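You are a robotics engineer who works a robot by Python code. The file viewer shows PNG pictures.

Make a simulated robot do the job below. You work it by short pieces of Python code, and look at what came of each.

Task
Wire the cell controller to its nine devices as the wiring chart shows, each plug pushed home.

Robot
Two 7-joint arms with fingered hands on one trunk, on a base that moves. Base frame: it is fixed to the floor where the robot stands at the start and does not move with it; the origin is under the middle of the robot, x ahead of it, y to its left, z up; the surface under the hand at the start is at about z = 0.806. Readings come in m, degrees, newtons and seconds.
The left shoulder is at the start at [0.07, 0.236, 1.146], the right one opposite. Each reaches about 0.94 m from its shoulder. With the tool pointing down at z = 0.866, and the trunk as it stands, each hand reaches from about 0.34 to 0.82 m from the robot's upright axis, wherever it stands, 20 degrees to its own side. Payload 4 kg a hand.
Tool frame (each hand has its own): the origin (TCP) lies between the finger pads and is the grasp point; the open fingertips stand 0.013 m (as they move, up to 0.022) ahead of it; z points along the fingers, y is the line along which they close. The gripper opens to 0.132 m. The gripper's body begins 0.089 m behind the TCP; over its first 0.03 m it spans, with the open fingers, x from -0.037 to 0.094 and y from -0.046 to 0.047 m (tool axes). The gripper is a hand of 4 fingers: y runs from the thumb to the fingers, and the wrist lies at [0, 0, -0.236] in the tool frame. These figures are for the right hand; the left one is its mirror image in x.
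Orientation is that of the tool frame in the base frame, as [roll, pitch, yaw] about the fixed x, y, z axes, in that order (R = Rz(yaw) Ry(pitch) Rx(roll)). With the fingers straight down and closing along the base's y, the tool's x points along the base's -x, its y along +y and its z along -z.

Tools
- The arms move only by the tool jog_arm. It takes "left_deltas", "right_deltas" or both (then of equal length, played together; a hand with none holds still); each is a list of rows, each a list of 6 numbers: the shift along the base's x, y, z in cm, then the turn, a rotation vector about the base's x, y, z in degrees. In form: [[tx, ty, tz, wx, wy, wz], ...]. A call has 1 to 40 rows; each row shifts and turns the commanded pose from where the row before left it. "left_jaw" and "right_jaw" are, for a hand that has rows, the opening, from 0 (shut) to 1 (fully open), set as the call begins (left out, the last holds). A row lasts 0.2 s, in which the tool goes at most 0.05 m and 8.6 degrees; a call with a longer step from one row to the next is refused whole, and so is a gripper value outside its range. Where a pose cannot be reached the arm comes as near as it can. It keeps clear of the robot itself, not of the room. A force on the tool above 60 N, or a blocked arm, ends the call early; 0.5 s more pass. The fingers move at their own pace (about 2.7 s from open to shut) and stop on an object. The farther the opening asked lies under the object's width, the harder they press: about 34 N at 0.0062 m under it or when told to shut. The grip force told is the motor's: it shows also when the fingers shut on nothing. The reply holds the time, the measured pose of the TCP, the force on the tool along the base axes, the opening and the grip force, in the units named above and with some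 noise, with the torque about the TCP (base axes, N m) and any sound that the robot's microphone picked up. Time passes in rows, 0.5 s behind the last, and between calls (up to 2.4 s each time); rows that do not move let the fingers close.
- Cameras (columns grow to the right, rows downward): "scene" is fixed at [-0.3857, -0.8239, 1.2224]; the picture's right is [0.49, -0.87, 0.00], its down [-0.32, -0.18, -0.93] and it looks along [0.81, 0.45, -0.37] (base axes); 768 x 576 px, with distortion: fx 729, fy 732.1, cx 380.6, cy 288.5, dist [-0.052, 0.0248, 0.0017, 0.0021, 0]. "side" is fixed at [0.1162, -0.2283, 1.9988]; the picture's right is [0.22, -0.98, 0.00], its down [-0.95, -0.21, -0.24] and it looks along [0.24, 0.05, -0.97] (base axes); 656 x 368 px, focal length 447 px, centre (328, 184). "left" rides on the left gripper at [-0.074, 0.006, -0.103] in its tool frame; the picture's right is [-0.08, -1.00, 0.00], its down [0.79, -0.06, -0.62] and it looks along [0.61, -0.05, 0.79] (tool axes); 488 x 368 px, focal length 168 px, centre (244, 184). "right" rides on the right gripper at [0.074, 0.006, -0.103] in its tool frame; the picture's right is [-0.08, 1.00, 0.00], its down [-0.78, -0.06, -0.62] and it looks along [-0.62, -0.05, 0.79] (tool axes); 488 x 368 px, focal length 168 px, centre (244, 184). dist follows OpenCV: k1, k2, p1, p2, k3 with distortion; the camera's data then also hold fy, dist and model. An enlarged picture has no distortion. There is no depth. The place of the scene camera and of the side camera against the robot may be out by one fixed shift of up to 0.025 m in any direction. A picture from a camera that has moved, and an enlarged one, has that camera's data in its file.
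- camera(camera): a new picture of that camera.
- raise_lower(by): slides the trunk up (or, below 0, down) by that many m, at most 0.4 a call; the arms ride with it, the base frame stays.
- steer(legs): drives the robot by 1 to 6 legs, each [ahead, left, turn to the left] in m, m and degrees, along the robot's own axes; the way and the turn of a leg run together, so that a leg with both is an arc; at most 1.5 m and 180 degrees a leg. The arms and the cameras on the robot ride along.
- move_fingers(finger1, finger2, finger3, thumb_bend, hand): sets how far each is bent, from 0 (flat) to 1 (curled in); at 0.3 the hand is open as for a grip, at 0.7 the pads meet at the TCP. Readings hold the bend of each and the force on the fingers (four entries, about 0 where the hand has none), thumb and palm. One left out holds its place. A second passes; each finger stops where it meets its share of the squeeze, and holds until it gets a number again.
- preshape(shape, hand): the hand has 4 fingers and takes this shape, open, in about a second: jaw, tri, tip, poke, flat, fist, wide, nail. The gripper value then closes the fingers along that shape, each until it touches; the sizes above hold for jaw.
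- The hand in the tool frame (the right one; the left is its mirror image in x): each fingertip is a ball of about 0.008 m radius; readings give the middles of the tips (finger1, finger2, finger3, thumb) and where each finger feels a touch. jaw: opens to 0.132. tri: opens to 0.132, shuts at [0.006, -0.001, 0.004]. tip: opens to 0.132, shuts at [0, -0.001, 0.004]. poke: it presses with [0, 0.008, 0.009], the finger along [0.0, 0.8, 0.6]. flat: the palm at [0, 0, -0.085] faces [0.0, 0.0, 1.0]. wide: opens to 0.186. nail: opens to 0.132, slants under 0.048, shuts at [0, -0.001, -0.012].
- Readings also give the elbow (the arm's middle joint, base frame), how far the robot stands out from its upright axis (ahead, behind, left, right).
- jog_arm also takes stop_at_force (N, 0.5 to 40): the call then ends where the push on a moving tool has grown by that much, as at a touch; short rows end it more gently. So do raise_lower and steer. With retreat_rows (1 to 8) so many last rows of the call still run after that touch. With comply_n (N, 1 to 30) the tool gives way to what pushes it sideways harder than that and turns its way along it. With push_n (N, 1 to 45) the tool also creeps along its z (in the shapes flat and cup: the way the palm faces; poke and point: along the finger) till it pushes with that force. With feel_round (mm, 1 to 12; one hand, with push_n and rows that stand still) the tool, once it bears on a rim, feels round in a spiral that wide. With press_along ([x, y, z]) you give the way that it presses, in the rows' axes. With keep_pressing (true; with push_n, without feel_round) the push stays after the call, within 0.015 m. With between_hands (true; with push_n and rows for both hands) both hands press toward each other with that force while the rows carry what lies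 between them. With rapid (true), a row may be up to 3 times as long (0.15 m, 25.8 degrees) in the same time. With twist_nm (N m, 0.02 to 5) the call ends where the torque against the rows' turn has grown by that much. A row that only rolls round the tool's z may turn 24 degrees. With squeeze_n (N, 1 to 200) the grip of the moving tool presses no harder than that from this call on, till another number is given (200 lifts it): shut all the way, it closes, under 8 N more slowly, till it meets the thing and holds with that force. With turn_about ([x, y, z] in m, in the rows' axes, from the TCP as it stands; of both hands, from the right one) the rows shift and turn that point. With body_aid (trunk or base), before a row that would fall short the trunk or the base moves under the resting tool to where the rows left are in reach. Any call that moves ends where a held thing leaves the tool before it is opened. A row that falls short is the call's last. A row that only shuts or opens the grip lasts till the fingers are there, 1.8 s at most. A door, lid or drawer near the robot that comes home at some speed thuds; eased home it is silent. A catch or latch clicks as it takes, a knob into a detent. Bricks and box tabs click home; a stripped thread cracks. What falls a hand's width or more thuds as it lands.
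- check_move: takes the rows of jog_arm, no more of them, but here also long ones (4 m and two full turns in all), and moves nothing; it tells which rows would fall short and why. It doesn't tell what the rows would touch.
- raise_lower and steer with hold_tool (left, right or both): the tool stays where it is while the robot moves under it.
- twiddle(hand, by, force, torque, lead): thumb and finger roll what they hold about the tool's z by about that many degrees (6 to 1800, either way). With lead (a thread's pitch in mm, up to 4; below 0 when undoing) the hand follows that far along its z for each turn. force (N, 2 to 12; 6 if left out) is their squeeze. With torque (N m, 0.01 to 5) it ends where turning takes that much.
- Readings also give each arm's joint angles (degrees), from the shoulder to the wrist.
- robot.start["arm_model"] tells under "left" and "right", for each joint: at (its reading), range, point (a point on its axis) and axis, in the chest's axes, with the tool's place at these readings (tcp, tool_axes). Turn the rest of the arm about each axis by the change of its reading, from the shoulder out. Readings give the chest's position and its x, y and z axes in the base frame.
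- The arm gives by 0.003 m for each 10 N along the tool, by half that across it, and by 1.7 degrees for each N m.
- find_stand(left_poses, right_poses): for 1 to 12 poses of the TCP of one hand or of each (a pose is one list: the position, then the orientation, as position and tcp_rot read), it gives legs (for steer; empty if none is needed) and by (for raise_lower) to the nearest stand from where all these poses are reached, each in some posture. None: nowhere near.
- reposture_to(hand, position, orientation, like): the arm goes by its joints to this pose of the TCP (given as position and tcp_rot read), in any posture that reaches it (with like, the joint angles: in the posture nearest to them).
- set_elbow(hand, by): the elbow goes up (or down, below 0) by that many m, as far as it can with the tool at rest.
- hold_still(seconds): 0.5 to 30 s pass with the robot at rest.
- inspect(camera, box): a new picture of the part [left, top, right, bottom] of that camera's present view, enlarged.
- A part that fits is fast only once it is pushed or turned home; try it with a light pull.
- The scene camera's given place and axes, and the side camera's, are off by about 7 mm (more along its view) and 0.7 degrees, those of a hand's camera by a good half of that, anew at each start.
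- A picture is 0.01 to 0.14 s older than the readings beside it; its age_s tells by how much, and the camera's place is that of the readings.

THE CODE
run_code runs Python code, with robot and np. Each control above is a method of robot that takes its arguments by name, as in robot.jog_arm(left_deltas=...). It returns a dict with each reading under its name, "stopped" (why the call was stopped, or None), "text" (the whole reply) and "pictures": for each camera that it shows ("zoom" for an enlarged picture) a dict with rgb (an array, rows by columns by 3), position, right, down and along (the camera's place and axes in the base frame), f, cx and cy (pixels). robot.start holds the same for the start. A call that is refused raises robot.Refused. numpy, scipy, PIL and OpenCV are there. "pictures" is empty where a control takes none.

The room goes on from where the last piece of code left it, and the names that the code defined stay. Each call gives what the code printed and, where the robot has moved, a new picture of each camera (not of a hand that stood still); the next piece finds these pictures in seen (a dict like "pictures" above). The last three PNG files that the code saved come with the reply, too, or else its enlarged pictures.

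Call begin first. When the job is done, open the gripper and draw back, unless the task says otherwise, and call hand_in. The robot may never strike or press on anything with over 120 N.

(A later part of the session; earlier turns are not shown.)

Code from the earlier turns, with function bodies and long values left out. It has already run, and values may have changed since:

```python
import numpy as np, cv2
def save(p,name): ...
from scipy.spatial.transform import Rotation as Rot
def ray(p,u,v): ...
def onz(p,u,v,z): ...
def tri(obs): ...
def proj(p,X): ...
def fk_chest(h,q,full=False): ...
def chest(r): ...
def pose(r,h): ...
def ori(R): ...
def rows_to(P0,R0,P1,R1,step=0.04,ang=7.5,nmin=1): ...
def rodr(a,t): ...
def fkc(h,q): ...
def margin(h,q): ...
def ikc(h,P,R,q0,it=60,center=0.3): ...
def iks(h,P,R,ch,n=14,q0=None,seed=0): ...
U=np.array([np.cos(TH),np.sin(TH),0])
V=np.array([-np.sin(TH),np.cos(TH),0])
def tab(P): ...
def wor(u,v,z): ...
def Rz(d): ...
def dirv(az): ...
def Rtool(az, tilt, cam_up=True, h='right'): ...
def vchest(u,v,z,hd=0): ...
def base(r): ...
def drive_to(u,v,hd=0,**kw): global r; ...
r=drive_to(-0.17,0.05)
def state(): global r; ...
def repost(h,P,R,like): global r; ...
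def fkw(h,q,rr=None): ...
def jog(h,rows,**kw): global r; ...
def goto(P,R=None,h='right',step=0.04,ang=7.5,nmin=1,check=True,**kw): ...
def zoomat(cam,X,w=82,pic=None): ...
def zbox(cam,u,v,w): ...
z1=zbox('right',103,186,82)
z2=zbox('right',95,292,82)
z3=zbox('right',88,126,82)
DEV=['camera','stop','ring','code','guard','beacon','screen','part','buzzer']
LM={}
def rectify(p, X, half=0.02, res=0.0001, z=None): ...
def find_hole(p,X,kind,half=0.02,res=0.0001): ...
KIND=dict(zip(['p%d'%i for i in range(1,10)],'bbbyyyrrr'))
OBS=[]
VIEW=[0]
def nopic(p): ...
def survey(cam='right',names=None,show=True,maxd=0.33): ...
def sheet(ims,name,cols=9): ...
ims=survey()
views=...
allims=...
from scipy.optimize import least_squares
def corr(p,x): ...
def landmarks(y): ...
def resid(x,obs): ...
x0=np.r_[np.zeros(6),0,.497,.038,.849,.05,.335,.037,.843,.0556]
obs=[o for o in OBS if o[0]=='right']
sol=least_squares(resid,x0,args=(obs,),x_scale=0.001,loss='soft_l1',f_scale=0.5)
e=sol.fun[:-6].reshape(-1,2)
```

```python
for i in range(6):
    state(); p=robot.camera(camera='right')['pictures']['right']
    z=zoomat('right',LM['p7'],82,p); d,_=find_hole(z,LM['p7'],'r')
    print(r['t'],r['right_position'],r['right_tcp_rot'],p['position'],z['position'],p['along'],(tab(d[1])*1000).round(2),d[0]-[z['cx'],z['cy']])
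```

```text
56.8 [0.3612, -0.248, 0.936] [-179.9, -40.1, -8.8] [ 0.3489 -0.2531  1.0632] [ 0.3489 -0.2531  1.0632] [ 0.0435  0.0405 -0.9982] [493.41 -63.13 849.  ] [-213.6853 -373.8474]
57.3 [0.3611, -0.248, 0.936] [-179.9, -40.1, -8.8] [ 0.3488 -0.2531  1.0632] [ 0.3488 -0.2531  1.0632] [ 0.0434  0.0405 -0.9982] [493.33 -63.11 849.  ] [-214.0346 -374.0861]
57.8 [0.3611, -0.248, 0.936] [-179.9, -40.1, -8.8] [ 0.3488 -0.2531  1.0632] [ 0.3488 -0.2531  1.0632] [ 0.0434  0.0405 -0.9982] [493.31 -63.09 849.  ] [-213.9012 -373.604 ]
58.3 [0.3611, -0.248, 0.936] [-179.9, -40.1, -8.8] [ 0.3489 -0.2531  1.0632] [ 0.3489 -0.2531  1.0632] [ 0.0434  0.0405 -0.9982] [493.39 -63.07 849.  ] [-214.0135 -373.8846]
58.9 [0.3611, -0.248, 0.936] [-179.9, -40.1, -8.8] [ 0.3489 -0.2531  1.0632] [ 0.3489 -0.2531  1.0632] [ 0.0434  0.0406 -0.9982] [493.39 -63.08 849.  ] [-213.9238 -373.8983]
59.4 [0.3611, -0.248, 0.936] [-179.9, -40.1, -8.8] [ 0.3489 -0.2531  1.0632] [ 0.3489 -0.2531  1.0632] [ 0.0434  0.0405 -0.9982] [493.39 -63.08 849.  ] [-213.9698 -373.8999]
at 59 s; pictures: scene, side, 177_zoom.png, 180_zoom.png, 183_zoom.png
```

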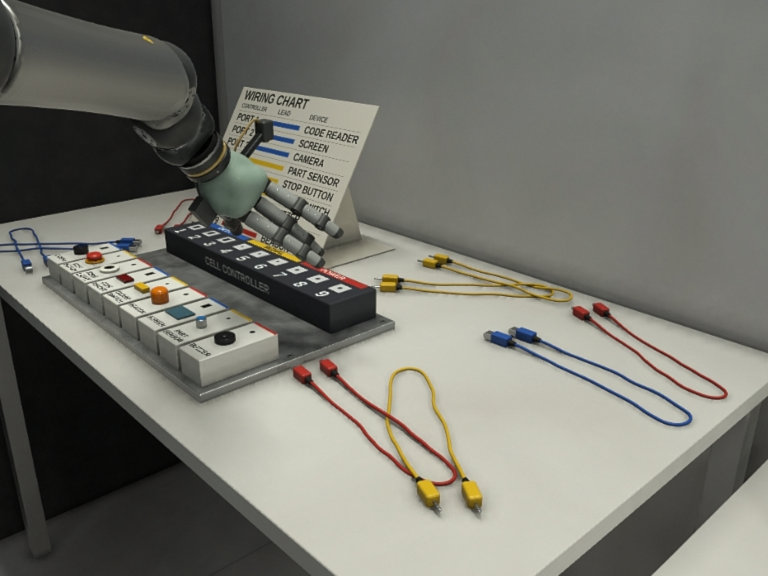

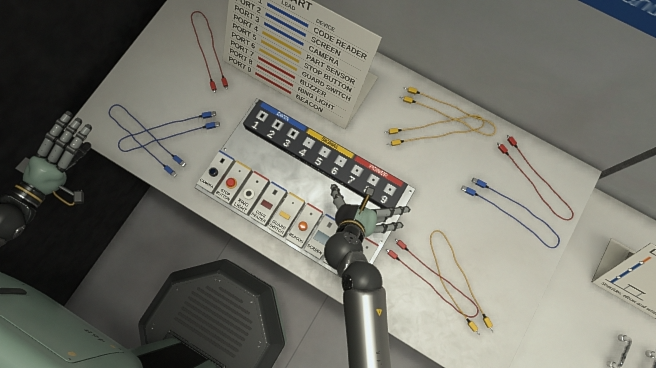

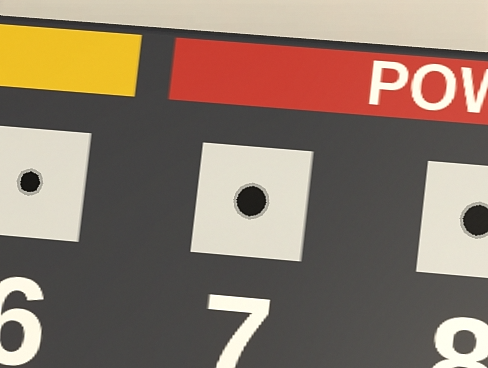

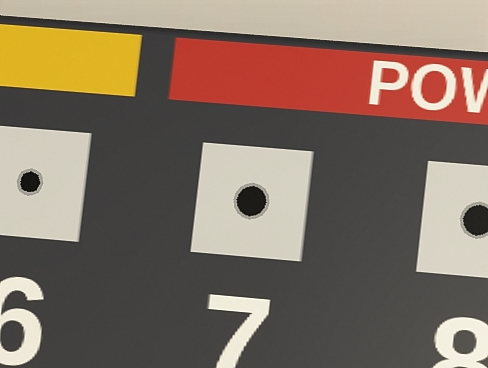

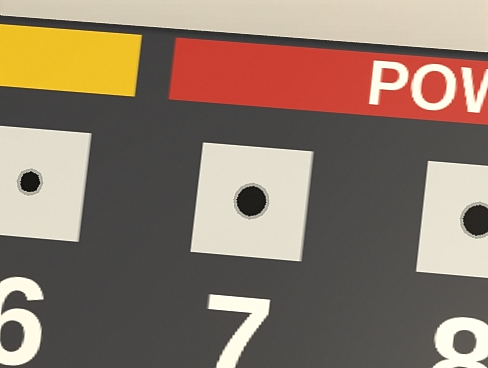

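```python
def hand_pts(P,R,h='right'):
    s=1 if h=='right' else -1
    L=np.array([[0,0,0.013],[.094,0,-.089],[.094,0,-.12],[-.04,0.046,-.089],[-.04,-.046,-.089],[.04,.046,-.089],[.04,-.046,-.089],[.023,.11,-.005],[-.023,.11,-.005],[0,-.085,.01],[0,0,-.236]])*[s,1,1]
    return P+L@R.T
def chart_clear(X):
    # distance in front of the chart's face (only where the chart is)
    T=np.array([tab(x) for x in X]);m=(T[:,1]>-0.0)&(T[:,1]<0.38)&(T[:,2]<1.09)
    if not m.any(): return 1.
    T=T[m];face=0.60+(T[:,2]-0.806)*(0.15/0.25)
    return float(((face-T[:,0])*0.857).min())
def jpath(h,q1,q0=None,n=25):
    q0=np.array(r[h+'_joint angles'] if q0 is None else q0);zs=[];cc=[];Ps=[]
    for s in np.linspace(0,1,n):
        P,R,pts=fkw(h,q0+(np.array(q1)-q0)*s);X=hand_pts(P,R,h);zs.append(X[:,2].min());cc.append(chart_clear(X));Ps.append(P)
    Ps=np.array(Ps);dev=np.linalg.norm(Ps-np.linspace(Ps[0],Ps[-1],n),axis=1).max()
    return min(zs),min(cc),dev
def best_q(h,P,R,n=8,q0=None,ch=None,w=0.12,mmax=28):
    q0=np.array(r[h+'_joint angles'] if q0 is None else q0)
    S=iks(h,P,R,ch or chest(r),n=n,q0=q0)
    S=[s for s in S if s[1][1]>3 or s[1][0]>40]
    if not S: return None
    return max(S,key=lambda s:min(s[0],mmax)-w*np.abs(s[1]-q0).max()-0.2*w*np.abs(s[1]-q0).sum())[1]
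def jmove(P,R,h='right',zmin=0.89,q=None):
    if q is None: q=best_q(h,P,R)
    if q is None: raise RuntimeError('no ik')
    zm,cc,dev=jpath(h,q)
    print('jmove',np.round(q),'zmin %.3f chart %.3f dev %.3f'%(zm,cc,dev))
    if zm<zmin or cc<0.03: raise RuntimeError('path')
    return repost(h,P,R,q)
L=landmarks(np.r_[sol.x[6:9],0.853,sol.x[10:13],0.846,sol.x[14]]);LM.update(L)
goto(wor(0.42,-0.15,0.98),Rtool(5,45))
allims=[]
views=[(wor(0.42,-0.17,0.96),Rtool(70,55)),(wor(0.30,-0.10,0.96),Rtool(40,70)),(wor(0.40,-0.17,0.97),Rtool(90,10,False)),(wor(0.33,-0.12,0.96),Rtool(60,25,False)),(wor(0.40,-0.05,0.96),Rtool(0,10,False))]
for P,R in views:
    try: jmove(P,R)
    except (RuntimeError,robot.Refused) as e: print(e);continue
    state()
    allims+=survey()
sheet(allims,'a.png',12)
```

```text
jmove [ 45.  57. -59.  64. -54.  36. 112.] zmin 0.909 chart 1.000 dev 0.053
None [42.9, 57.1, -55.6, 65.5, -54.4, 33.8, 111.7] [ 0.4202 -0.1707  0.9594]
[('p6', [492.7, -15.9], np.float64(4.5), np.float64(4.7)), ('beacon', [334.6, -24.0], np.float64(6.5), np.float64(6.8)), ('p7', [492.9, -65.2], np.float64(6.5), np.float64(6.8)), ('screen', [334.7, -78.7], np.float64(9.0), np.float64(12.9)), ('p8', [493.2, -114.4], np.float64(6.5), np.float64(6.8)), ('part', [335.0, -133.5], np.float64(4.4), np.float64(4.7)), ('p9', [493.4, -163.8], np.float64(6.5), np.float64(6.9)), ('buzzer', [335.1, -188.3], np.float64(6.6), np.float64(6.7))]
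jmove [-11.  71. -42. 111.  13.  10. 137.] zmin 0.896 chart 1.000 dev 0.052
None [-12.5, 70.7, -39.7, 111.3, 12.8, 9.6, 136.7] [ 0.2987 -0.0995  0.9604]
[('guard', [333.5, 30.5], np.float64(4.4), np.float64(4.6)), ('beacon', [333.9, -23.5], np.float64(6.5), np.float64(6.6)), ('screen', [334.3, -77.7], np.float64(8.9), np.float64(12.8)), ('p8', [493.1, -113.5], np.float64(6.6), np.float64(6.8)), ('part', [334.6, -132.1], np.float64(4.5), np.float64(4.6)), ('p9', [493.7, -162.6], np.float64(6.5), np.float64(6.8))]
jmove [  85.   49. -103.   78.  -67.    9.  -59.] zmin 0.817 chart 0.273 dev 0.133
path
jmove [ 49.  66. -66. 106. -58.  -7. -30.] zmin 0.865 chart 0.324 dev 0.054
path
jmove [  84.   37. -104.   92.  -67.  -14.   54.] zmin 0.844 chart 0.226 dev 0.153
path
at 67 s; pictures: scene, right, side, a.png
```

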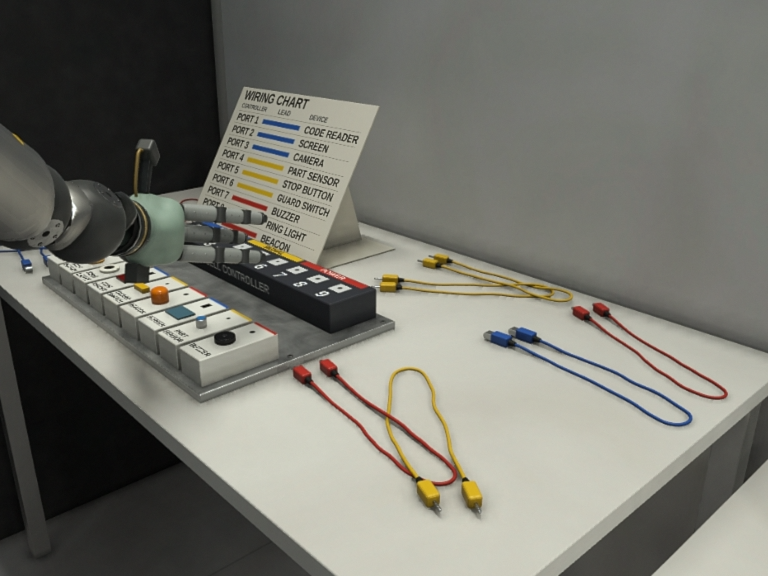

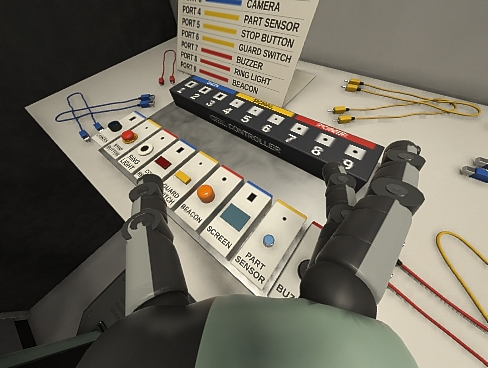

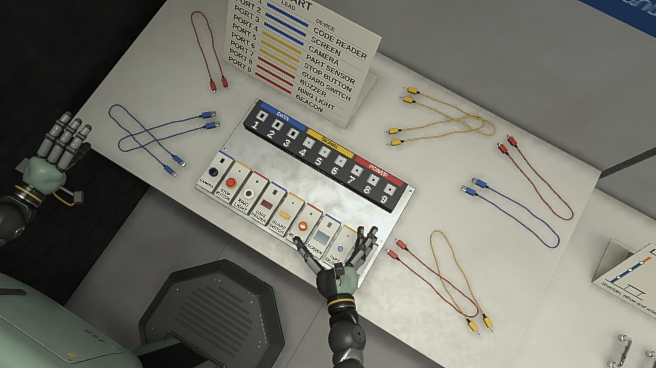

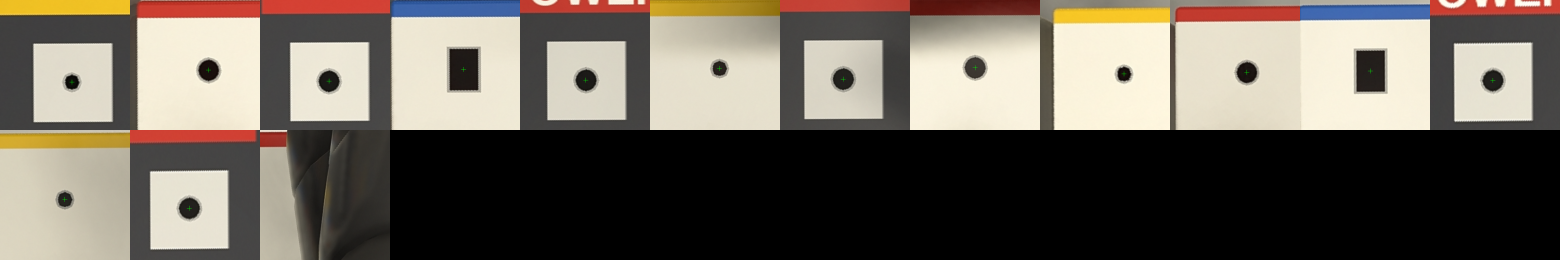

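```python
goto(wor(0.32,-0.10,1.03),Rtool(40,80))
ims=[]
r=robot.move_fingers(finger1=0.62,finger2=0.62,finger3=1.0,thumb_bend=0.62,hand='right');state();state();state()
print(r['right_bend'],r['right_fingertips'])
P,R=pose(r,'right')
def toolview(p,P,R,x,half=0.075,res=0.00025,zc=-0.045):
    n=int(2*half/res); g=(np.arange(n)-(n-1)/2)*res
    yy,zz=np.meshgrid(g,-g+zc)
    W=P+np.c_[np.full(n*n,x),yy.ravel(),zz.ravel()]@R.T
    px=proj(p,W).astype(np.float32).reshape(n,n,2)
    return cv2.remap(p['rgb'],px[...,0]-0.5,px[...,1]-0.5,cv2.INTER_LINEAR)
z=zoomat('side',P-0.045*R[:,2],150);save(z,'a.png')
z=zoomat('scene',P-0.045*R[:,2],200);save(z,'b.png')
z=zbox('right',244,230,260);save(z,'c.png')
```

```text
[0.62, 0.62, 0.87, 0.61] [[0.0233, 0.0213, 0.0048], [-0.0002, 0.0204, 0.0052], [-0.0238, -0.0197, -0.0178], [-0.0005, -0.0227, 0.0026]]
at 71 s; pictures: scene, right, side, a.png, b.png, c.png
```

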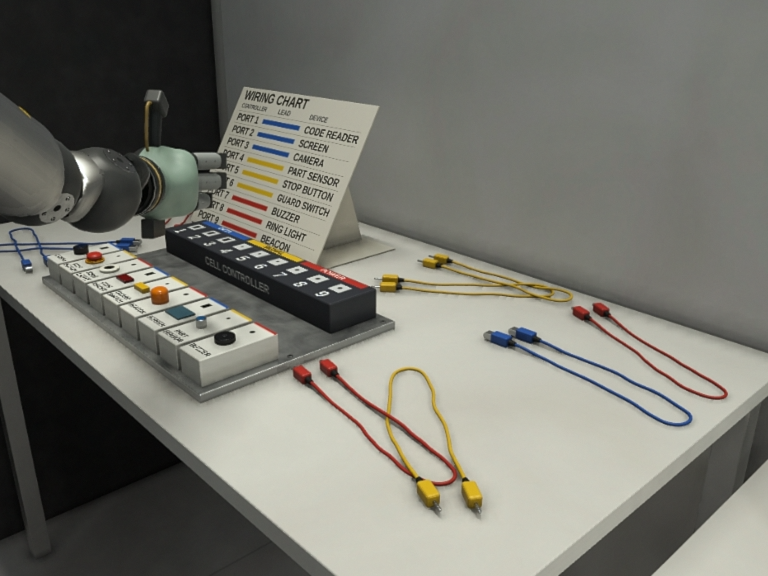

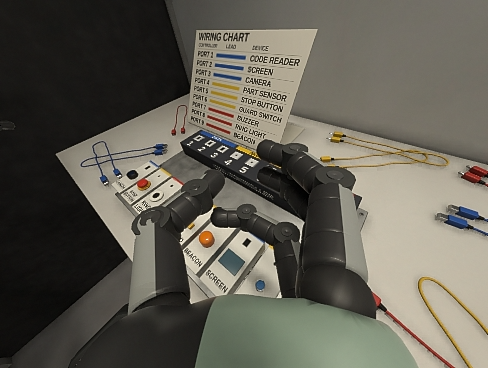

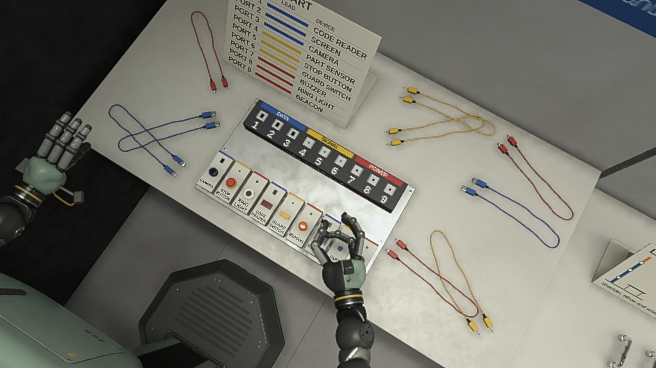

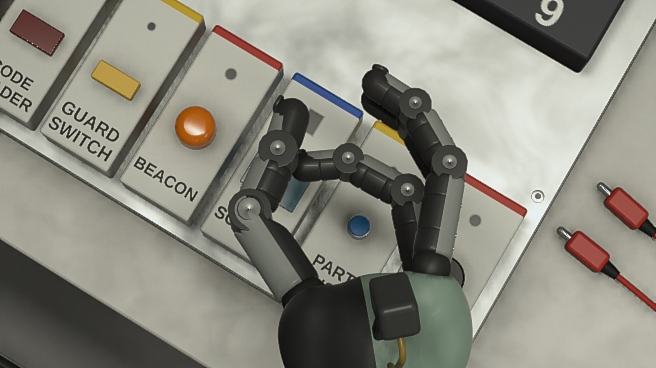

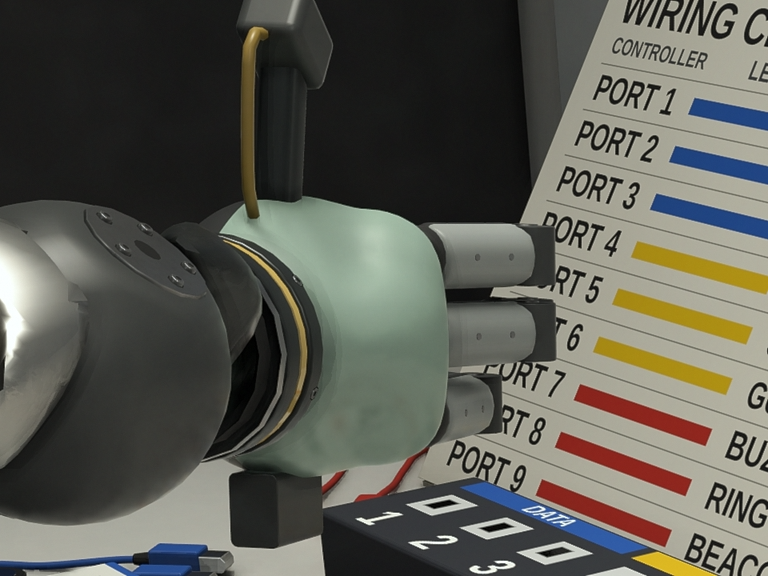

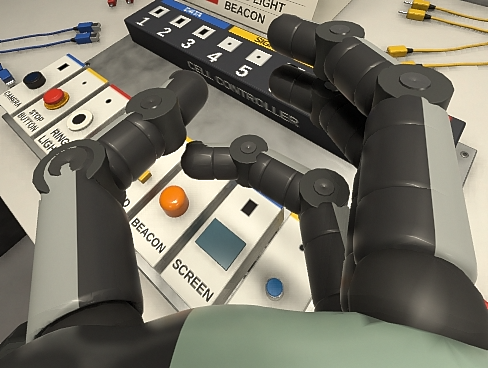

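```python
zprof=zoomat('scene',P-0.10*R[:,2],260);Pprof,Rprof=P,R
r=robot.preshape(shape='tip',hand='right')
goto(wor(0.33,-0.13,1.07),Rtool(40,60))
allims=[]
jmove(wor(0.33,-0.12,1.03),Rtool(60,25,False))
views=[(wor(0.33,-0.12,0.94),Rtool(60,25,False)),(wor(0.42,-0.15,0.94),Rtool(90,10,False)),(wor(0.38,0.02,0.94),Rtool(45,10,False)),(wor(0.40,0.12,0.94),Rtool(90,20,False))]
for P,R in views:
    try: goto(P,R)
    except (RuntimeError,robot.Refused) as e: print(e);continue
    state();print(r['right_joint angles'])
    allims+=survey()
sheet(allims,'a.png',12)
```

```text
jmove [ 65.  70. -75. 112. -62.  -2. -22.] zmin 0.957 chart 1.000 dev 0.029
None [66.6, 70.5, -75.8, 113.2, -62.1, -1.9, -20.3] [ 0.3309 -0.1199  1.03  ]
[56.9, 67.1, -79.6, 106.1, -50.4, -5.9, -29.2]
[('guard', [344.9, 43.5], np.float64(4.8), np.float64(4.8)), ('beacon', [345.0, -13.0], np.float64(6.9), np.float64(7.1)), ('p7', [512.8, -54.0], np.float64(6.7), np.float64(7.0)), ('screen', [345.1, -69.7], np.float64(9.3), np.float64(13.3)), ('p8', [484.7, -105.8], np.float64(5.0), np.float64(5.3)), ('part', [345.1, -126.3], np.float64(4.7), np.float64(4.9)), ('p9', [513.1, -157.1], np.float64(6.9), np.float64(7.2)), ('buzzer', [345.2, -182.9], np.float64(7.0), np.float64(7.0))]
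[73.7, 44.3, -87.5, 70.4, -73.2, 0.8, -65.0]
[('p6', [501.2, -3.2], np.float64(4.7), np.float64(4.9)), ('beacon', [339.4, -13.4], np.float64(6.9), np.float64(6.8)), ('p7', [501.3, -54.1], np.float64(6.9), np.float64(6.9)), ('screen', [339.6, -69.4], np.float64(9.4), np.float64(13.2)), ('p8', [501.5, -104.7], np.float64(6.8), np.float64(6.9)), ('part', [340.0, -125.5], np.float64(4.7), np.float64(4.7)), ('p9', [501.7, -155.3], np.float64(6.9), np.float64(7.0)), ('buzzer', [340.3, -181.3], np.float64(6.8), np.float64(6.8))]
[68.5, 34.5, -84.5, 91.6, -72.8, -19.7, 7.3]
[('p3', [508.3, 140.4], np.float64(9.3), np.float64(13.6)), ('ring', [344.5, 148.8], np.float64(6.8), np.float64(6.9)), ('p4', [508.6, 89.8], np.float64(4.5), np.float64(4.9)), ('code', [344.4, 92.9], np.float64(10.1), np.float64(13.8)), ('p5', [509.0, 39.1], np.float64(4.6), np.float64(5.0)), ('guard', [345.0, 37.2], np.float64(4.9), np.float64(4.9)), ('p6', [509.3, -11.6], np.float64(4.7), np.float64(4.9)), ('beacon', [345.3, -18.8], np.float64(7.0), np.float64(7.0)), ('p7', [509.5, -62.4], np.float64(6.7), np.float64(7.1)), ('p8', [509.9, -113.2], np.float64(6.8), np.float64(7.1)), ('p9', [510.3, -164.2], np.float64(6.9), np.float64(7.0))]
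[71.5, 23.3, -88.1, 75.6, -64.9, -2.2, -41.1]
[('p1', [504.7, 250.4], np.float64(9.7), np.float64(13.6)), ('camera', [340.0, 270.0], np.float64(9.6), np.float64(13.4)), ('p2', [504.8, 198.8], np.float64(9.6), np.float64(13.6)), ('stop', [340.2, 213.2], np.float64(4.7), np.float64(4.8)), ('p3', [504.8, 147.2], np.float64(9.5), np.float64(13.6)), ('ring', [340.3, 156.6], np.float64(6.9), np.float64(7.1)), ('p4', [504.8, 95.7], np.float64(4.7), np.float64(4.9)), ('code', [340.7, 100.1], np.float64(10.1), np.float64(13.9))]
at 87 s; pictures: scene, right, side, a.png
```

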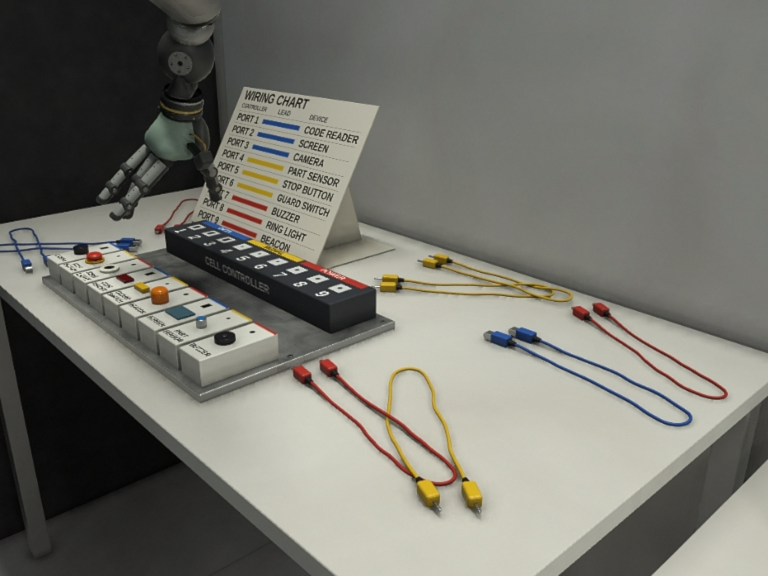

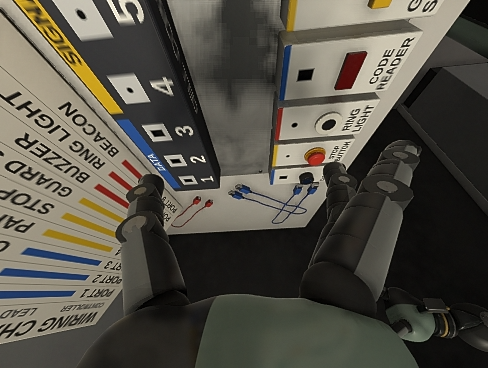

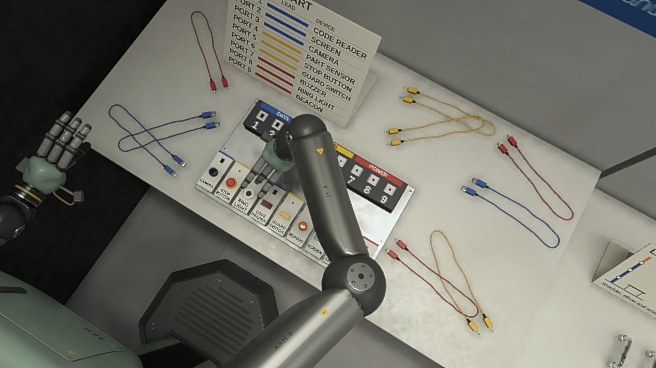

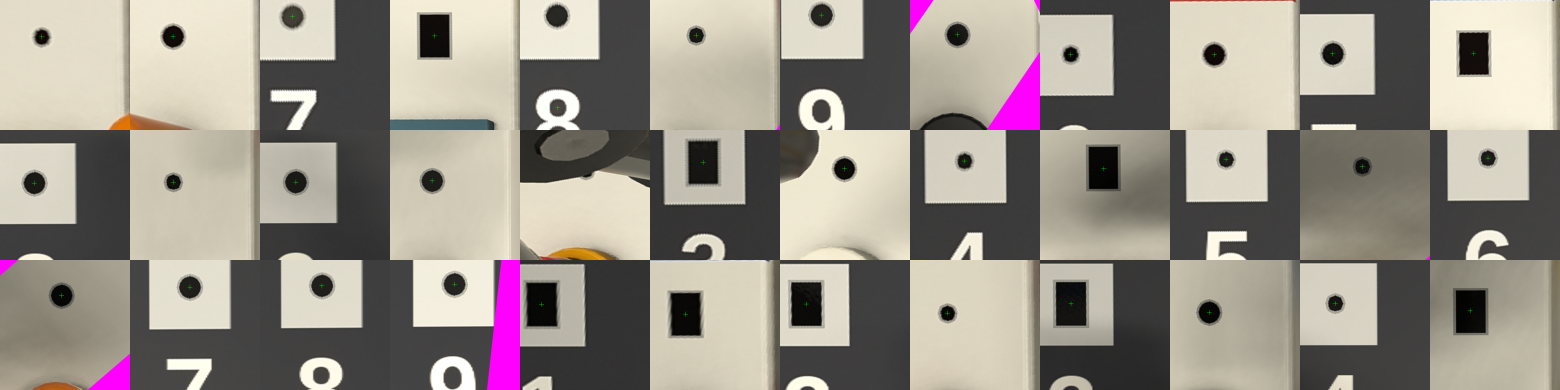

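```python
obs=[o for o in OBS if o[0]=='right' and not(o[1]==10 and o[2]=='p8')]
vws=sorted(set(o[1] for o in obs));print(vws)
def resid2(x):
    L=landmarks(x[6:15]);e=[];pv=x[15:].reshape(-1,6)
    for cam,vw,nm,p,px in obs:
        q=corr(corr(p,x[:6]),pv[vws.index(vw)]);d=np.linalg.norm(L[nm]-q['position'])
        e+=list((proj(q,L[nm])-px)/p['f']*d*1000/0.12)
    return np.r_[e,x[:3]/0.005,x[3:6]/0.007,(pv[:,:3]/0.001).ravel(),(pv[:,3:]/0.002).ravel()]
sol2=least_squares(resid2,np.r_[sol.x,np.zeros(6*len(vws))],x_scale=0.001,loss='soft_l1',f_scale=2)
x=sol2.x
print(x[:3]*1000,np.degrees(x[3:7]),x[7:15]*1000)
print('rms',np.sqrt((sol2.fun[:2*len(obs)]**2).mean())*0.12)
print(np.c_[x[15:].reshape(-1,6)[:,:3]*1000,np.degrees(x[15:].reshape(-1,6)[:,3:])].round(2))
print(np.sqrt(np.diag(np.linalg.inv(sol2.jac.T@sol2.jac)))[:15]*1000)
```

```text
[1, 2, 3, 4, 5, 6, 7, 8, 9, 10, 11, 12, 13]
[ 2.4398 -2.6595 -7.8059] [ 0.164  -0.0583  0.3362 -0.0578] [498.0552  34.8195 857.919   49.9962 337.0591  34.987  848.878   55.9914]
rms 0.05679798897614504
[[ 0.68  0.67 -0.61 -0.11 -0.04 -0.  ]
 [ 1.08 -0.   -0.67  0.01 -0.02 -0.02]
 [-0.37  0.03  0.61  0.05 -0.06 -0.01]
 [-0.28  0.07  0.76 -0.04  0.04 -0.01]
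 [-0.85 -0.36  0.26 -0.05  0.04  0.  ]
 [-0.35 -0.08  1.3   0.    0.02 -0.05]
 [-0.42 -0.5  -0.51  0.09 -0.03  0.03]
 [ 0.89  0.96  0.09 -0.03  0.07 -0.06]
 [-1.34 -0.64 -0.72  0.07 -0.03  0.05]
 [ 0.19  0.41 -0.43  0.03  0.02 -0.01]
 [-0.27 -0.12 -0.57  0.   -0.04  0.03]
 [ 0.68  0.09  0.37 -0.04  0.    0.06]
 [ 0.42 -0.55  0.02  0.02  0.02  0.  ]]
[0.4001 0.473  1.1222 0.752  0.6311 1.2152 1.1347 0.5389 0.5175 0.916  0.1139 0.5344 0.4827 0.9086 0.1273]
at 87 s; pictures: none, as the robot has not moved
```

```python
HE={'right':x[:6].copy()};LM.update(landmarks(x[6:15]));YL=x[6:15].copy()
print({k:tab(v).round(4).tolist() for k,v in LM.items()})
goto(wor(0.36,-0.33,1.05),Rtool(70,20,False));state();print(r['right_joint angles'])
for cam in ['scene','side']:
    HE[cam]=np.zeros(6)
OB2={}
for cam in ['scene','side']:
    full=robot.camera(camera=cam)['pictures'][cam];H,W=full['rgb'].shape[:2];ims=[];OB2[cam]=[]
    for nm,X in LM.items():
        z=zbox(cam,*proj(full,X),W/6+1)
        OB2[cam].append((nm,z))
        ims.append(cv2.resize(rectify(z,X,0.04,0.0002),(170,170),interpolation=cv2.INTER_AREA))
    sheet(ims,cam+'.png')
```

```text
{'p1': [0.4983, 0.2348, 0.8579], 'camera': [0.3373, 0.259, 0.8489], 'p2': [0.4982, 0.1848, 0.8579], 'stop': [0.3372, 0.203, 0.8489], 'p3': [0.4982, 0.1348, 0.8579], 'ring': [0.3372, 0.147, 0.8489], 'p4': [0.4981, 0.0848, 0.8579], 'code': [0.3371, 0.091, 0.8489], 'p5': [0.4981, 0.0348, 0.8579], 'guard': [0.3371, 0.035, 0.8489], 'p6': [0.498, -0.0152, 0.8579], 'beacon': [0.337, -0.021, 0.8489], 'p7': [0.498, -0.0652, 0.8579], 'screen': [0.3369, -0.077, 0.8489], 'p8': [0.4979, -0.1152, 0.8579], 'part': [0.3369, -0.133, 0.8489], 'p9': [0.4979, -0.1652, 0.8579], 'buzzer': [0.3368, -0.189, 0.8489]}
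[78.1, 71.4, -82.5, 76.0, -77.0, 15.3, -64.5]
at 91 s; pictures: scene, right, side, scene.png, side.png
```

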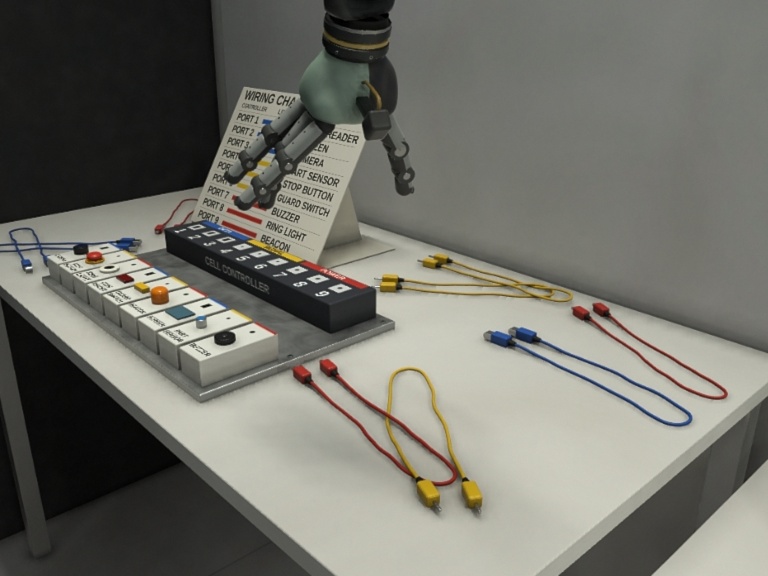

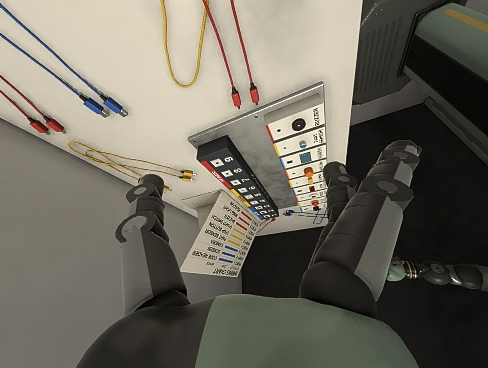

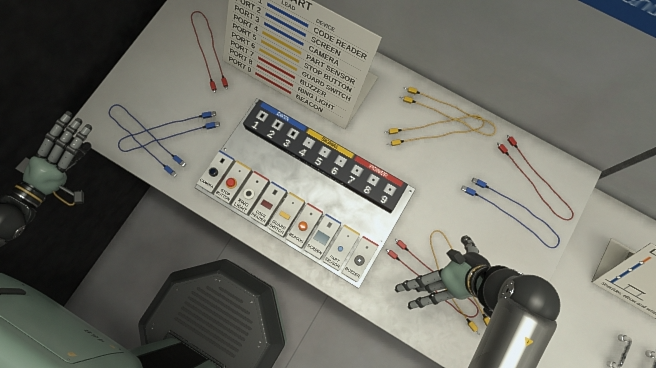

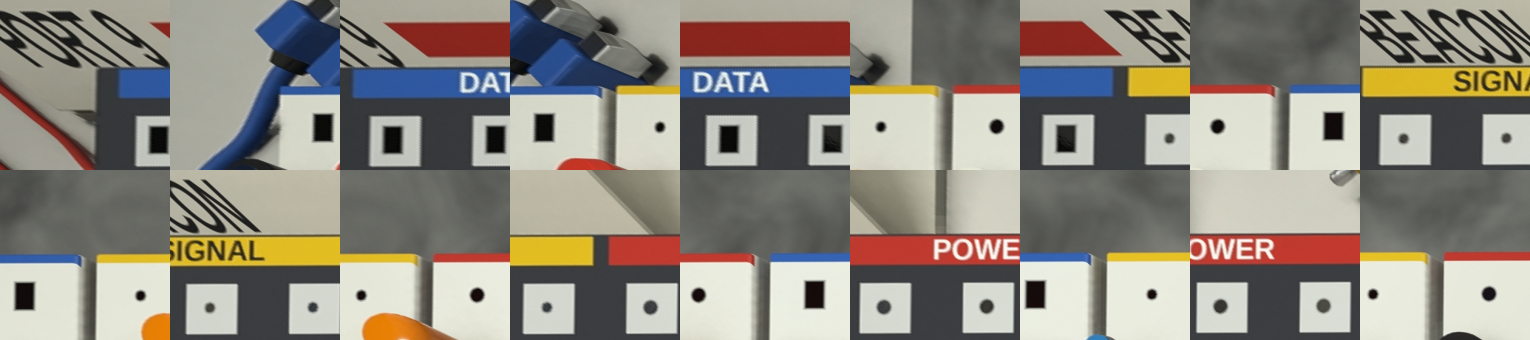

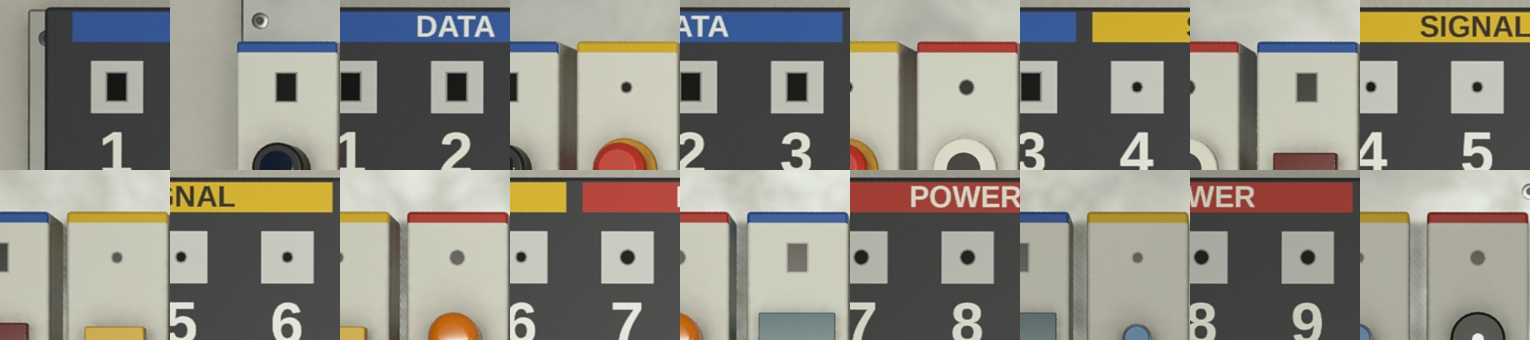

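```python
for cam,off in [('scene',wor(-0.023,-0.031,0)),('side',wor(-0.001,-0.015,0))]:
    ob=[]
    for nm,z in OB2[cam]:
        d,_=find_hole(z,LM[nm]+off,KIND[nm],half=0.014)
        if d: ob.append((nm,nopic(z),d[0]))
    def f(xx):
        e=[]
        for nm,p,px in ob:
            q=corr(p,xx);e+=list((proj(q,LM[nm])-px)/p['f']*np.linalg.norm(LM[nm]-q['position'])*1000/0.1)
        return np.r_[e,xx[:3]/0.02,xx[3:]/0.012]
    s=least_squares(f,np.zeros(6),x_scale=0.001,loss='soft_l1',f_scale=2);HE[cam]=s.x
    print(cam,len(ob),s.x[:3]*1000,np.degrees(s.x[3:]),np.sqrt((s.fun[:-6]**2).mean())*0.1)
def cc(p,cam): return corr(p,HE[cam])
def cam_full(cam): return cc(robot.camera(camera=cam)['pictures'][cam],cam)
def cz(cam,X,w=None,full=None):
    full=full or cam_full(cam);W=full['rgb'].shape[1]
    return cc(zbox(cam,*proj(full,X),w or W/6+1),cam)
def planeview(p,O,ex,ey,hx,hy,res,grid=0.01):
    nx,ny=int(2*hx/res),int(2*hy/res)
    xx,yy=np.meshgrid((np.arange(nx)-(nx-1)/2)*res,-(np.arange(ny)-(ny-1)/2)*res)
    W=O+xx.reshape(-1,1)*ex+yy.reshape(-1,1)*ey
    px=proj(p,W).astype(np.float32).reshape(ny,nx,2)
    im=cv2.remap(p['rgb'],px[...,0]-0.5,px[...,1]-0.5,cv2.INTER_LINEAR)
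    if grid:
        for gx in np.arange(-int(hx/grid),int(hx/grid)+1):
            for gy in np.arange(-int(hy/grid),int(hy/grid)+1):
                cv2.circle(im,(int(round(gx*grid/res+(nx-1)/2)),int(round(-gy*grid/res+(ny-1)/2))),3 if gx==0 and gy==0 else 1,(0,255,0) if gx%5 or gy%5 else (255,0,255),-1)
    return im
save(planeview(cc(zprof,'scene'),Pprof-0.1*Rprof[:,2],Rprof[:,2],Rprof[:,0],0.16,0.11,0.0004),'a.png')
Xr=onz(cam_full('side'),396,249,0.815);print(tab(Xr))
za=cz('right',Xr);zb=cz('scene',Xr);save(za,'b.png');save(zb,'c.png')
```

```text
scene 18 [-1.1742 -7.311   3.2745] [ 0.2876  0.2767 -0.1644] 0.04215745668529839
side 18 [-13.585   -7.0071   3.8121] [ 0.0729  0.0531 -0.0418] 0.01871351615796105
[ 0.3772 -0.2572  0.815 ]
at 91 s; pictures: a.png, b.png, c.png
```

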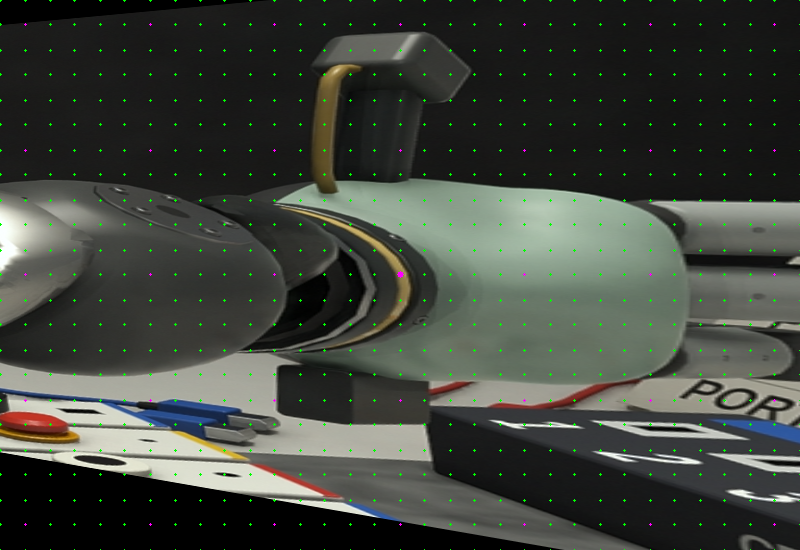

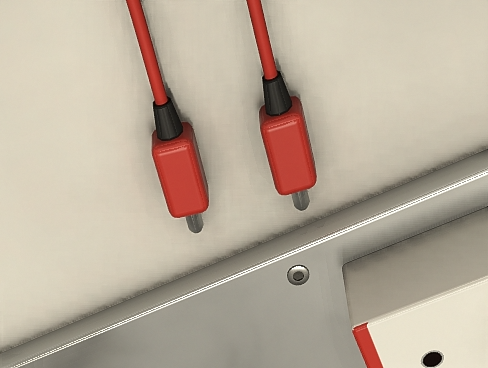

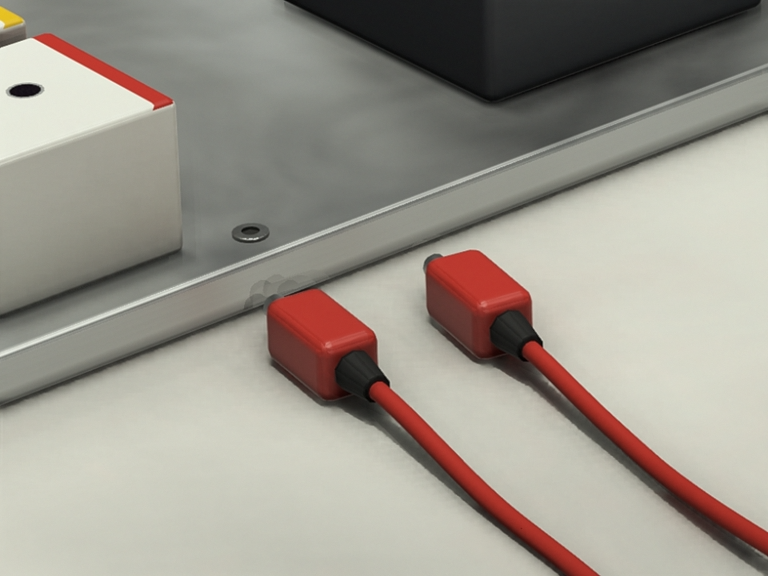

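```python
from scipy.spatial import ConvexHull
def cmask(rgb,kind):
    f=cv2.GaussianBlur(rgb,(0,0),0.8).astype(float);R_,G,B=f[...,0],f[...,1],f[...,2];s=R_+G+B+12
    if kind=='r': return ((R_-np.maximum(G,B))/s>0.17)&(R_>35)&(np.abs(G-B)/s<0.13)
    if kind=='y': return ((np.minimum(R_,G*1.25)-B)/s>0.23)&(R_>45)&(G>0.6*R_)
    if kind=='b': return ((B-R_)/s>0.14)&(B>28)
DIM={'r':np.array([.026,.014,.016]),'y':np.array([.026,.014,.016]),'b':np.array([.028,.014,.018])};RHO=0.0015
SG=np.array([[a,b,c] for a in(-1,1) for b in(-1,1) for c in(-1,1)],float)
def hull_px(p,C,Rp,dim,rho=RHO):
    px=proj(p,C+(SG*(dim/2-rho))@Rp.T);return px[ConvexHull(px).vertices]
def sdist(poly,pts):
    a=poly;b=np.roll(poly,-1,0);e=b-a
    w=pts[:,None,:]-a[None];t=np.clip((w*e).sum(2)/(e*e).sum(1),0,1)
    d=np.linalg.norm(w-t[...,None]*e,axis=2).min(1)
    cr=e[None,:,0]*w[...,1]-e[None,:,1]*w[...,0]
    ins=(cr>=0).all(1)|(cr<=0).all(1)
    return np.where(ins,-d,d)
def blob(p,kind,X,openmm=5.0,skipdark=True):
    m=cmask(p['rgb'],kind).astype(np.uint8);dd=(X-p['position'])@p['along'];sc=p['f']/dd/1000
    m=cv2.morphologyEx(m,cv2.MORPH_CLOSE,np.ones((3,3),np.uint8))
    cs,_=cv2.findContours(m,cv2.RETR_CCOMP,cv2.CHAIN_APPROX_NONE)
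    for c in cs:
        if cv2.contourArea(c)<(5*sc)**2: cv2.drawContours(m,[c],-1,1,-1)
    k=max(3,int(openmm*sc))|1
    mo=cv2.morphologyEx(m,cv2.MORPH_OPEN,cv2.getStructuringElement(cv2.MORPH_ELLIPSE,(k,k)))
    n,lab,st,cen=cv2.connectedComponentsWithStats(mo)
    if n<2: return None
    uv=proj(p,X);i=1+np.argmin([np.linalg.norm(cen[j]-uv) for j in range(1,n)])
    if np.linalg.norm(cen[i]-uv)>22*sc: return None
    k2=max(3,int(2.5*sc))|1
    mm=(cv2.dilate((lab==i).astype(np.uint8),np.ones((k2,k2),np.uint8))&m)
    c=max(cv2.findContours(mm,cv2.RETR_EXTERNAL,cv2.CHAIN_APPROX_NONE)[0],key=len)[:,0,:]
    H,W=m.shape;c=c[(c[:,0]>1)&(c[:,0]<W-2)&(c[:,1]>1)&(c[:,1]<H-2)]
    if len(c)<20: return None
    return c[::max(1,len(c)//150)].astype(float)+0.5
def sil_res(p,pts,C,Rp,dim,rho=RHO):
    sc=p['f']/((C-p['position'])@p['along'])/1000
    d=(sdist(hull_px(p,C,Rp,dim,rho),pts)+0.5)/sc-rho*1000   # mm, + outside
    s=0.25
    return np.where(d<0,-s*np.sqrt(np.log1p((d/s)**2)),0.6*np.sqrt(np.log1p((d/0.6)**2)))
def Rplug(az,pitch=0,roll=0):
    return Rz(-18.4+az)@Rot.from_euler('y',pitch,degrees=True).as_matrix()@Rot.from_euler('x',roll,degrees=True).as_matrix()
PINL={'r':0.012,'y':0.014,'b':0.012}
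def draw(p,C,Rp,kind,pts=None,dim=None):
    dim=DIM[kind] if dim is None else dim
    im=p['rgb'].copy();px=proj(p,C+(SG*dim/2)@Rp.T)
    I=lambda a:(int(round((a[0]-.5)*16)),int(round((a[1]-.5)*16)))
    for i in range(8):
        for j in range(i):
            if (SG[i]!=SG[j]).sum()==1: cv2.line(im,I(px[i]),I(px[j]),(0,255,0),1,cv2.LINE_AA,4)
    a=proj(p,C+Rp[:,0]*dim[0]/2);b=proj(p,C+Rp[:,0]*(dim[0]/2+PINL[kind]));cv2.line(im,I(a),I(b),(255,0,255),1,cv2.LINE_AA,4);cv2.circle(im,I(b),40,(255,0,255),1,cv2.LINE_AA,4)
    if pts is not None:
        for q in pts: im[int(q[1]),int(q[0])]=(0,255,255)
    return im
def crop(im,p,X,mm=35,out=300):
    u,v=proj(p,X);h=mm*p['f']/((X-p['position'])@p['along'])/1000
    M=np.array([[out/(2*h),0,-(u-h)*out/(2*h)],[0,out/(2*h),-(v-h)*out/(2*h)]]);return cv2.warpAffine(im,M,(out,out),flags=cv2.INTER_AREA)
def fit_dims(kind,X,az,pics):
    B=[(p,blob(p,kind,X)) for p in pics];B=[b for b in B if b[1] is not None]
    def f(y):
        return np.r_[np.concatenate([sil_res(p,pts,y[:3],Rplug(np.degrees(y[3]*50)),y[4:7]) for p,pts in B])]
    s=least_squares(f,np.r_[X,np.radians(az)/50,DIM[kind]],x_scale=0.001);y=s.x
    print(kind,len(B),tab(y[:3]),round(np.degrees(y[3]*50),1),y[4:7]*1000,'bottom',round(y[2]-y[6]/2,4),np.sqrt((s.fun**2).mean()).round(3))
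    return [crop(draw(p,y[:3],Rplug(np.degrees(y[3]*50)),kind,pts,y[4:7]),p,y[:3],out=260) for p,pts in B]
fs=cam_full('side');fc=cam_full('scene');fr=cam_full('right');ims=[]
for kind,uv,az in [('r',(392,254),65),('r',(401,244),65),('b',(480,183),85),('y',(397,142),125)]:
    X=onz(fs,*uv,0.815);ims+=fit_dims(kind,X,az,[cz('side',X,full=fs),cz('scene',X,full=fc),cz('right',X,full=fr)])
sheet(ims,'a.png',6)
```

```text
r 3 [ 0.3611 -0.2575  0.8079] 82.0 [25.7166 13.1004 12.2989] bottom 0.8017 0.296
r 3 [ 0.3961 -0.2652  0.8077] 78.7 [25.9298 12.5736 12.442 ] bottom 0.8015 0.281
b 3 [ 0.6549 -0.3716  0.8077] 92.7 [26.353  13.1455 13.9892] bottom 0.8007 0.233
y 3 [ 0.6393 -0.1151  0.8137] 132.9 [28.1543 10.4957 27.8598] bottom 0.7998 0.417
at 91 s; pictures: a.png
```

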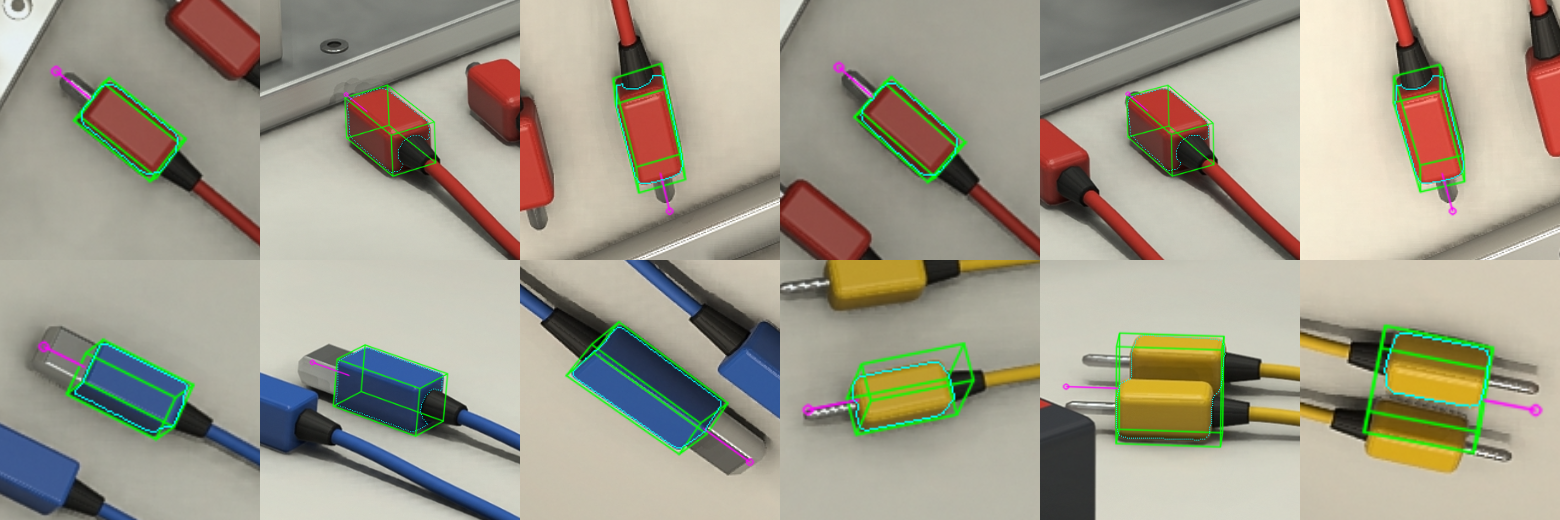

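```python
Pp=wor(0.36,-0.36,0.93);Rp=Rtool(135,25,False)
print(iks('right',Pp,Rp,chest(r),n=6,q0=r['right_joint angles'])[:2])
goto(Pp,Rp);state();print(r['right_joint angles'])
P,R=pose(r,'right')
z=cz('scene',P-0.10*R[:,2],380)
save(planeview(z,P-0.1*R[:,2],R[:,2],R[:,0],0.16,0.11,0.0004),'a.png')
```

```text
[(3.0074981376887138, array([  45.8466,   23.6799,   16.8754,   35.0283,   27.8557, -111.9925,   77.9026]), array([ 0.0636, -0.2659,  1.2013]))]
Traceback (most recent call last):
  File "code29", line 4, in <module>
    goto(Pp,Rp);state();print(r['right_joint angles'])
    ~~~~^^^^^^^
  File "code15", line 16, in goto
    if 'fall short' in t: raise RuntimeError(t)
                          ^^^^^^^^^^^^^^^^^^^^^
RuntimeError: right hand would fall short: row 8, 9 (row 8: joint 3 at its end (1 is at the shoulder); short by 0.009 m and 5.0 degrees; another posture of the arm reaches the last pose; with body_aid the robot looks for a place from which the rows are in reach)
right fingertips at the last pose, as now bent (base frame): [[0.15, -0.524, 0.93], [0.163, -0.486, 0.925], [0.131, -0.487, 0.95], [0.297, -0.42, 0.927]]
at 91 s; pictures: scene, side
```

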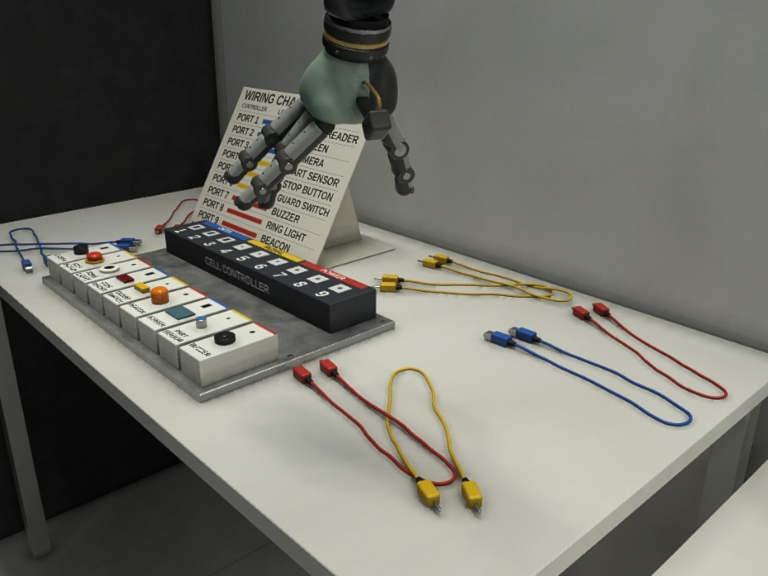

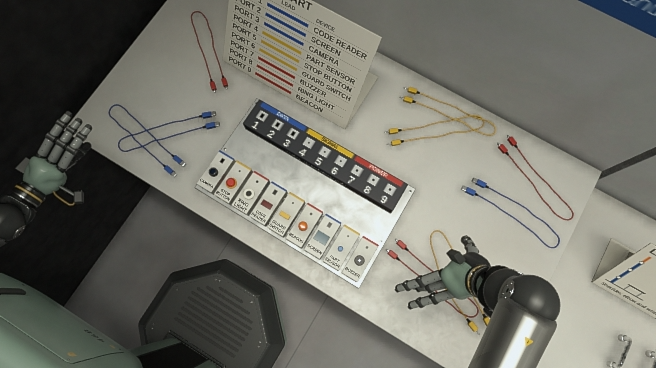

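```python
Pp=wor(0.36,-0.36,0.94);Rp=Rtool(-43,25,True)
for o in iks('right',Pp,Rp,chest(r),n=6,q0=r['right_joint angles'])[:3]: print(round(o[0]),o[1].round())
goto(wor(0.36,-0.36,1.03))
jmove(wor(0.36,-0.36,1.0),Rp)
goto(Pp,Rp);state()
P,R=pose(r,'right')
z=cz('scene',P-0.10*R[:,2],380)
save(planeview(z,P-0.1*R[:,2],R[:,2],R[:,0],0.16,0.11,0.0004),'a.png')
```

```text
29 [  8.  12.  16.  98.  33. -86.  84.]
29 [  6.  12.  20.  99.   7. -86. 107.]
27 [  62.   70.  -85.   95.  -57.  -33. -119.]
jmove [  74.   73.  -89.  100.  -66.  -30. -114.] zmin 0.982 chart 1.000 dev 0.020
None [69.8, 73.4, -84.7, 100.5, -67.3, -31.2, -114.0] [ 0.3606 -0.3595  1.0004]
at 95 s; pictures: scene, right, side, a.png
```

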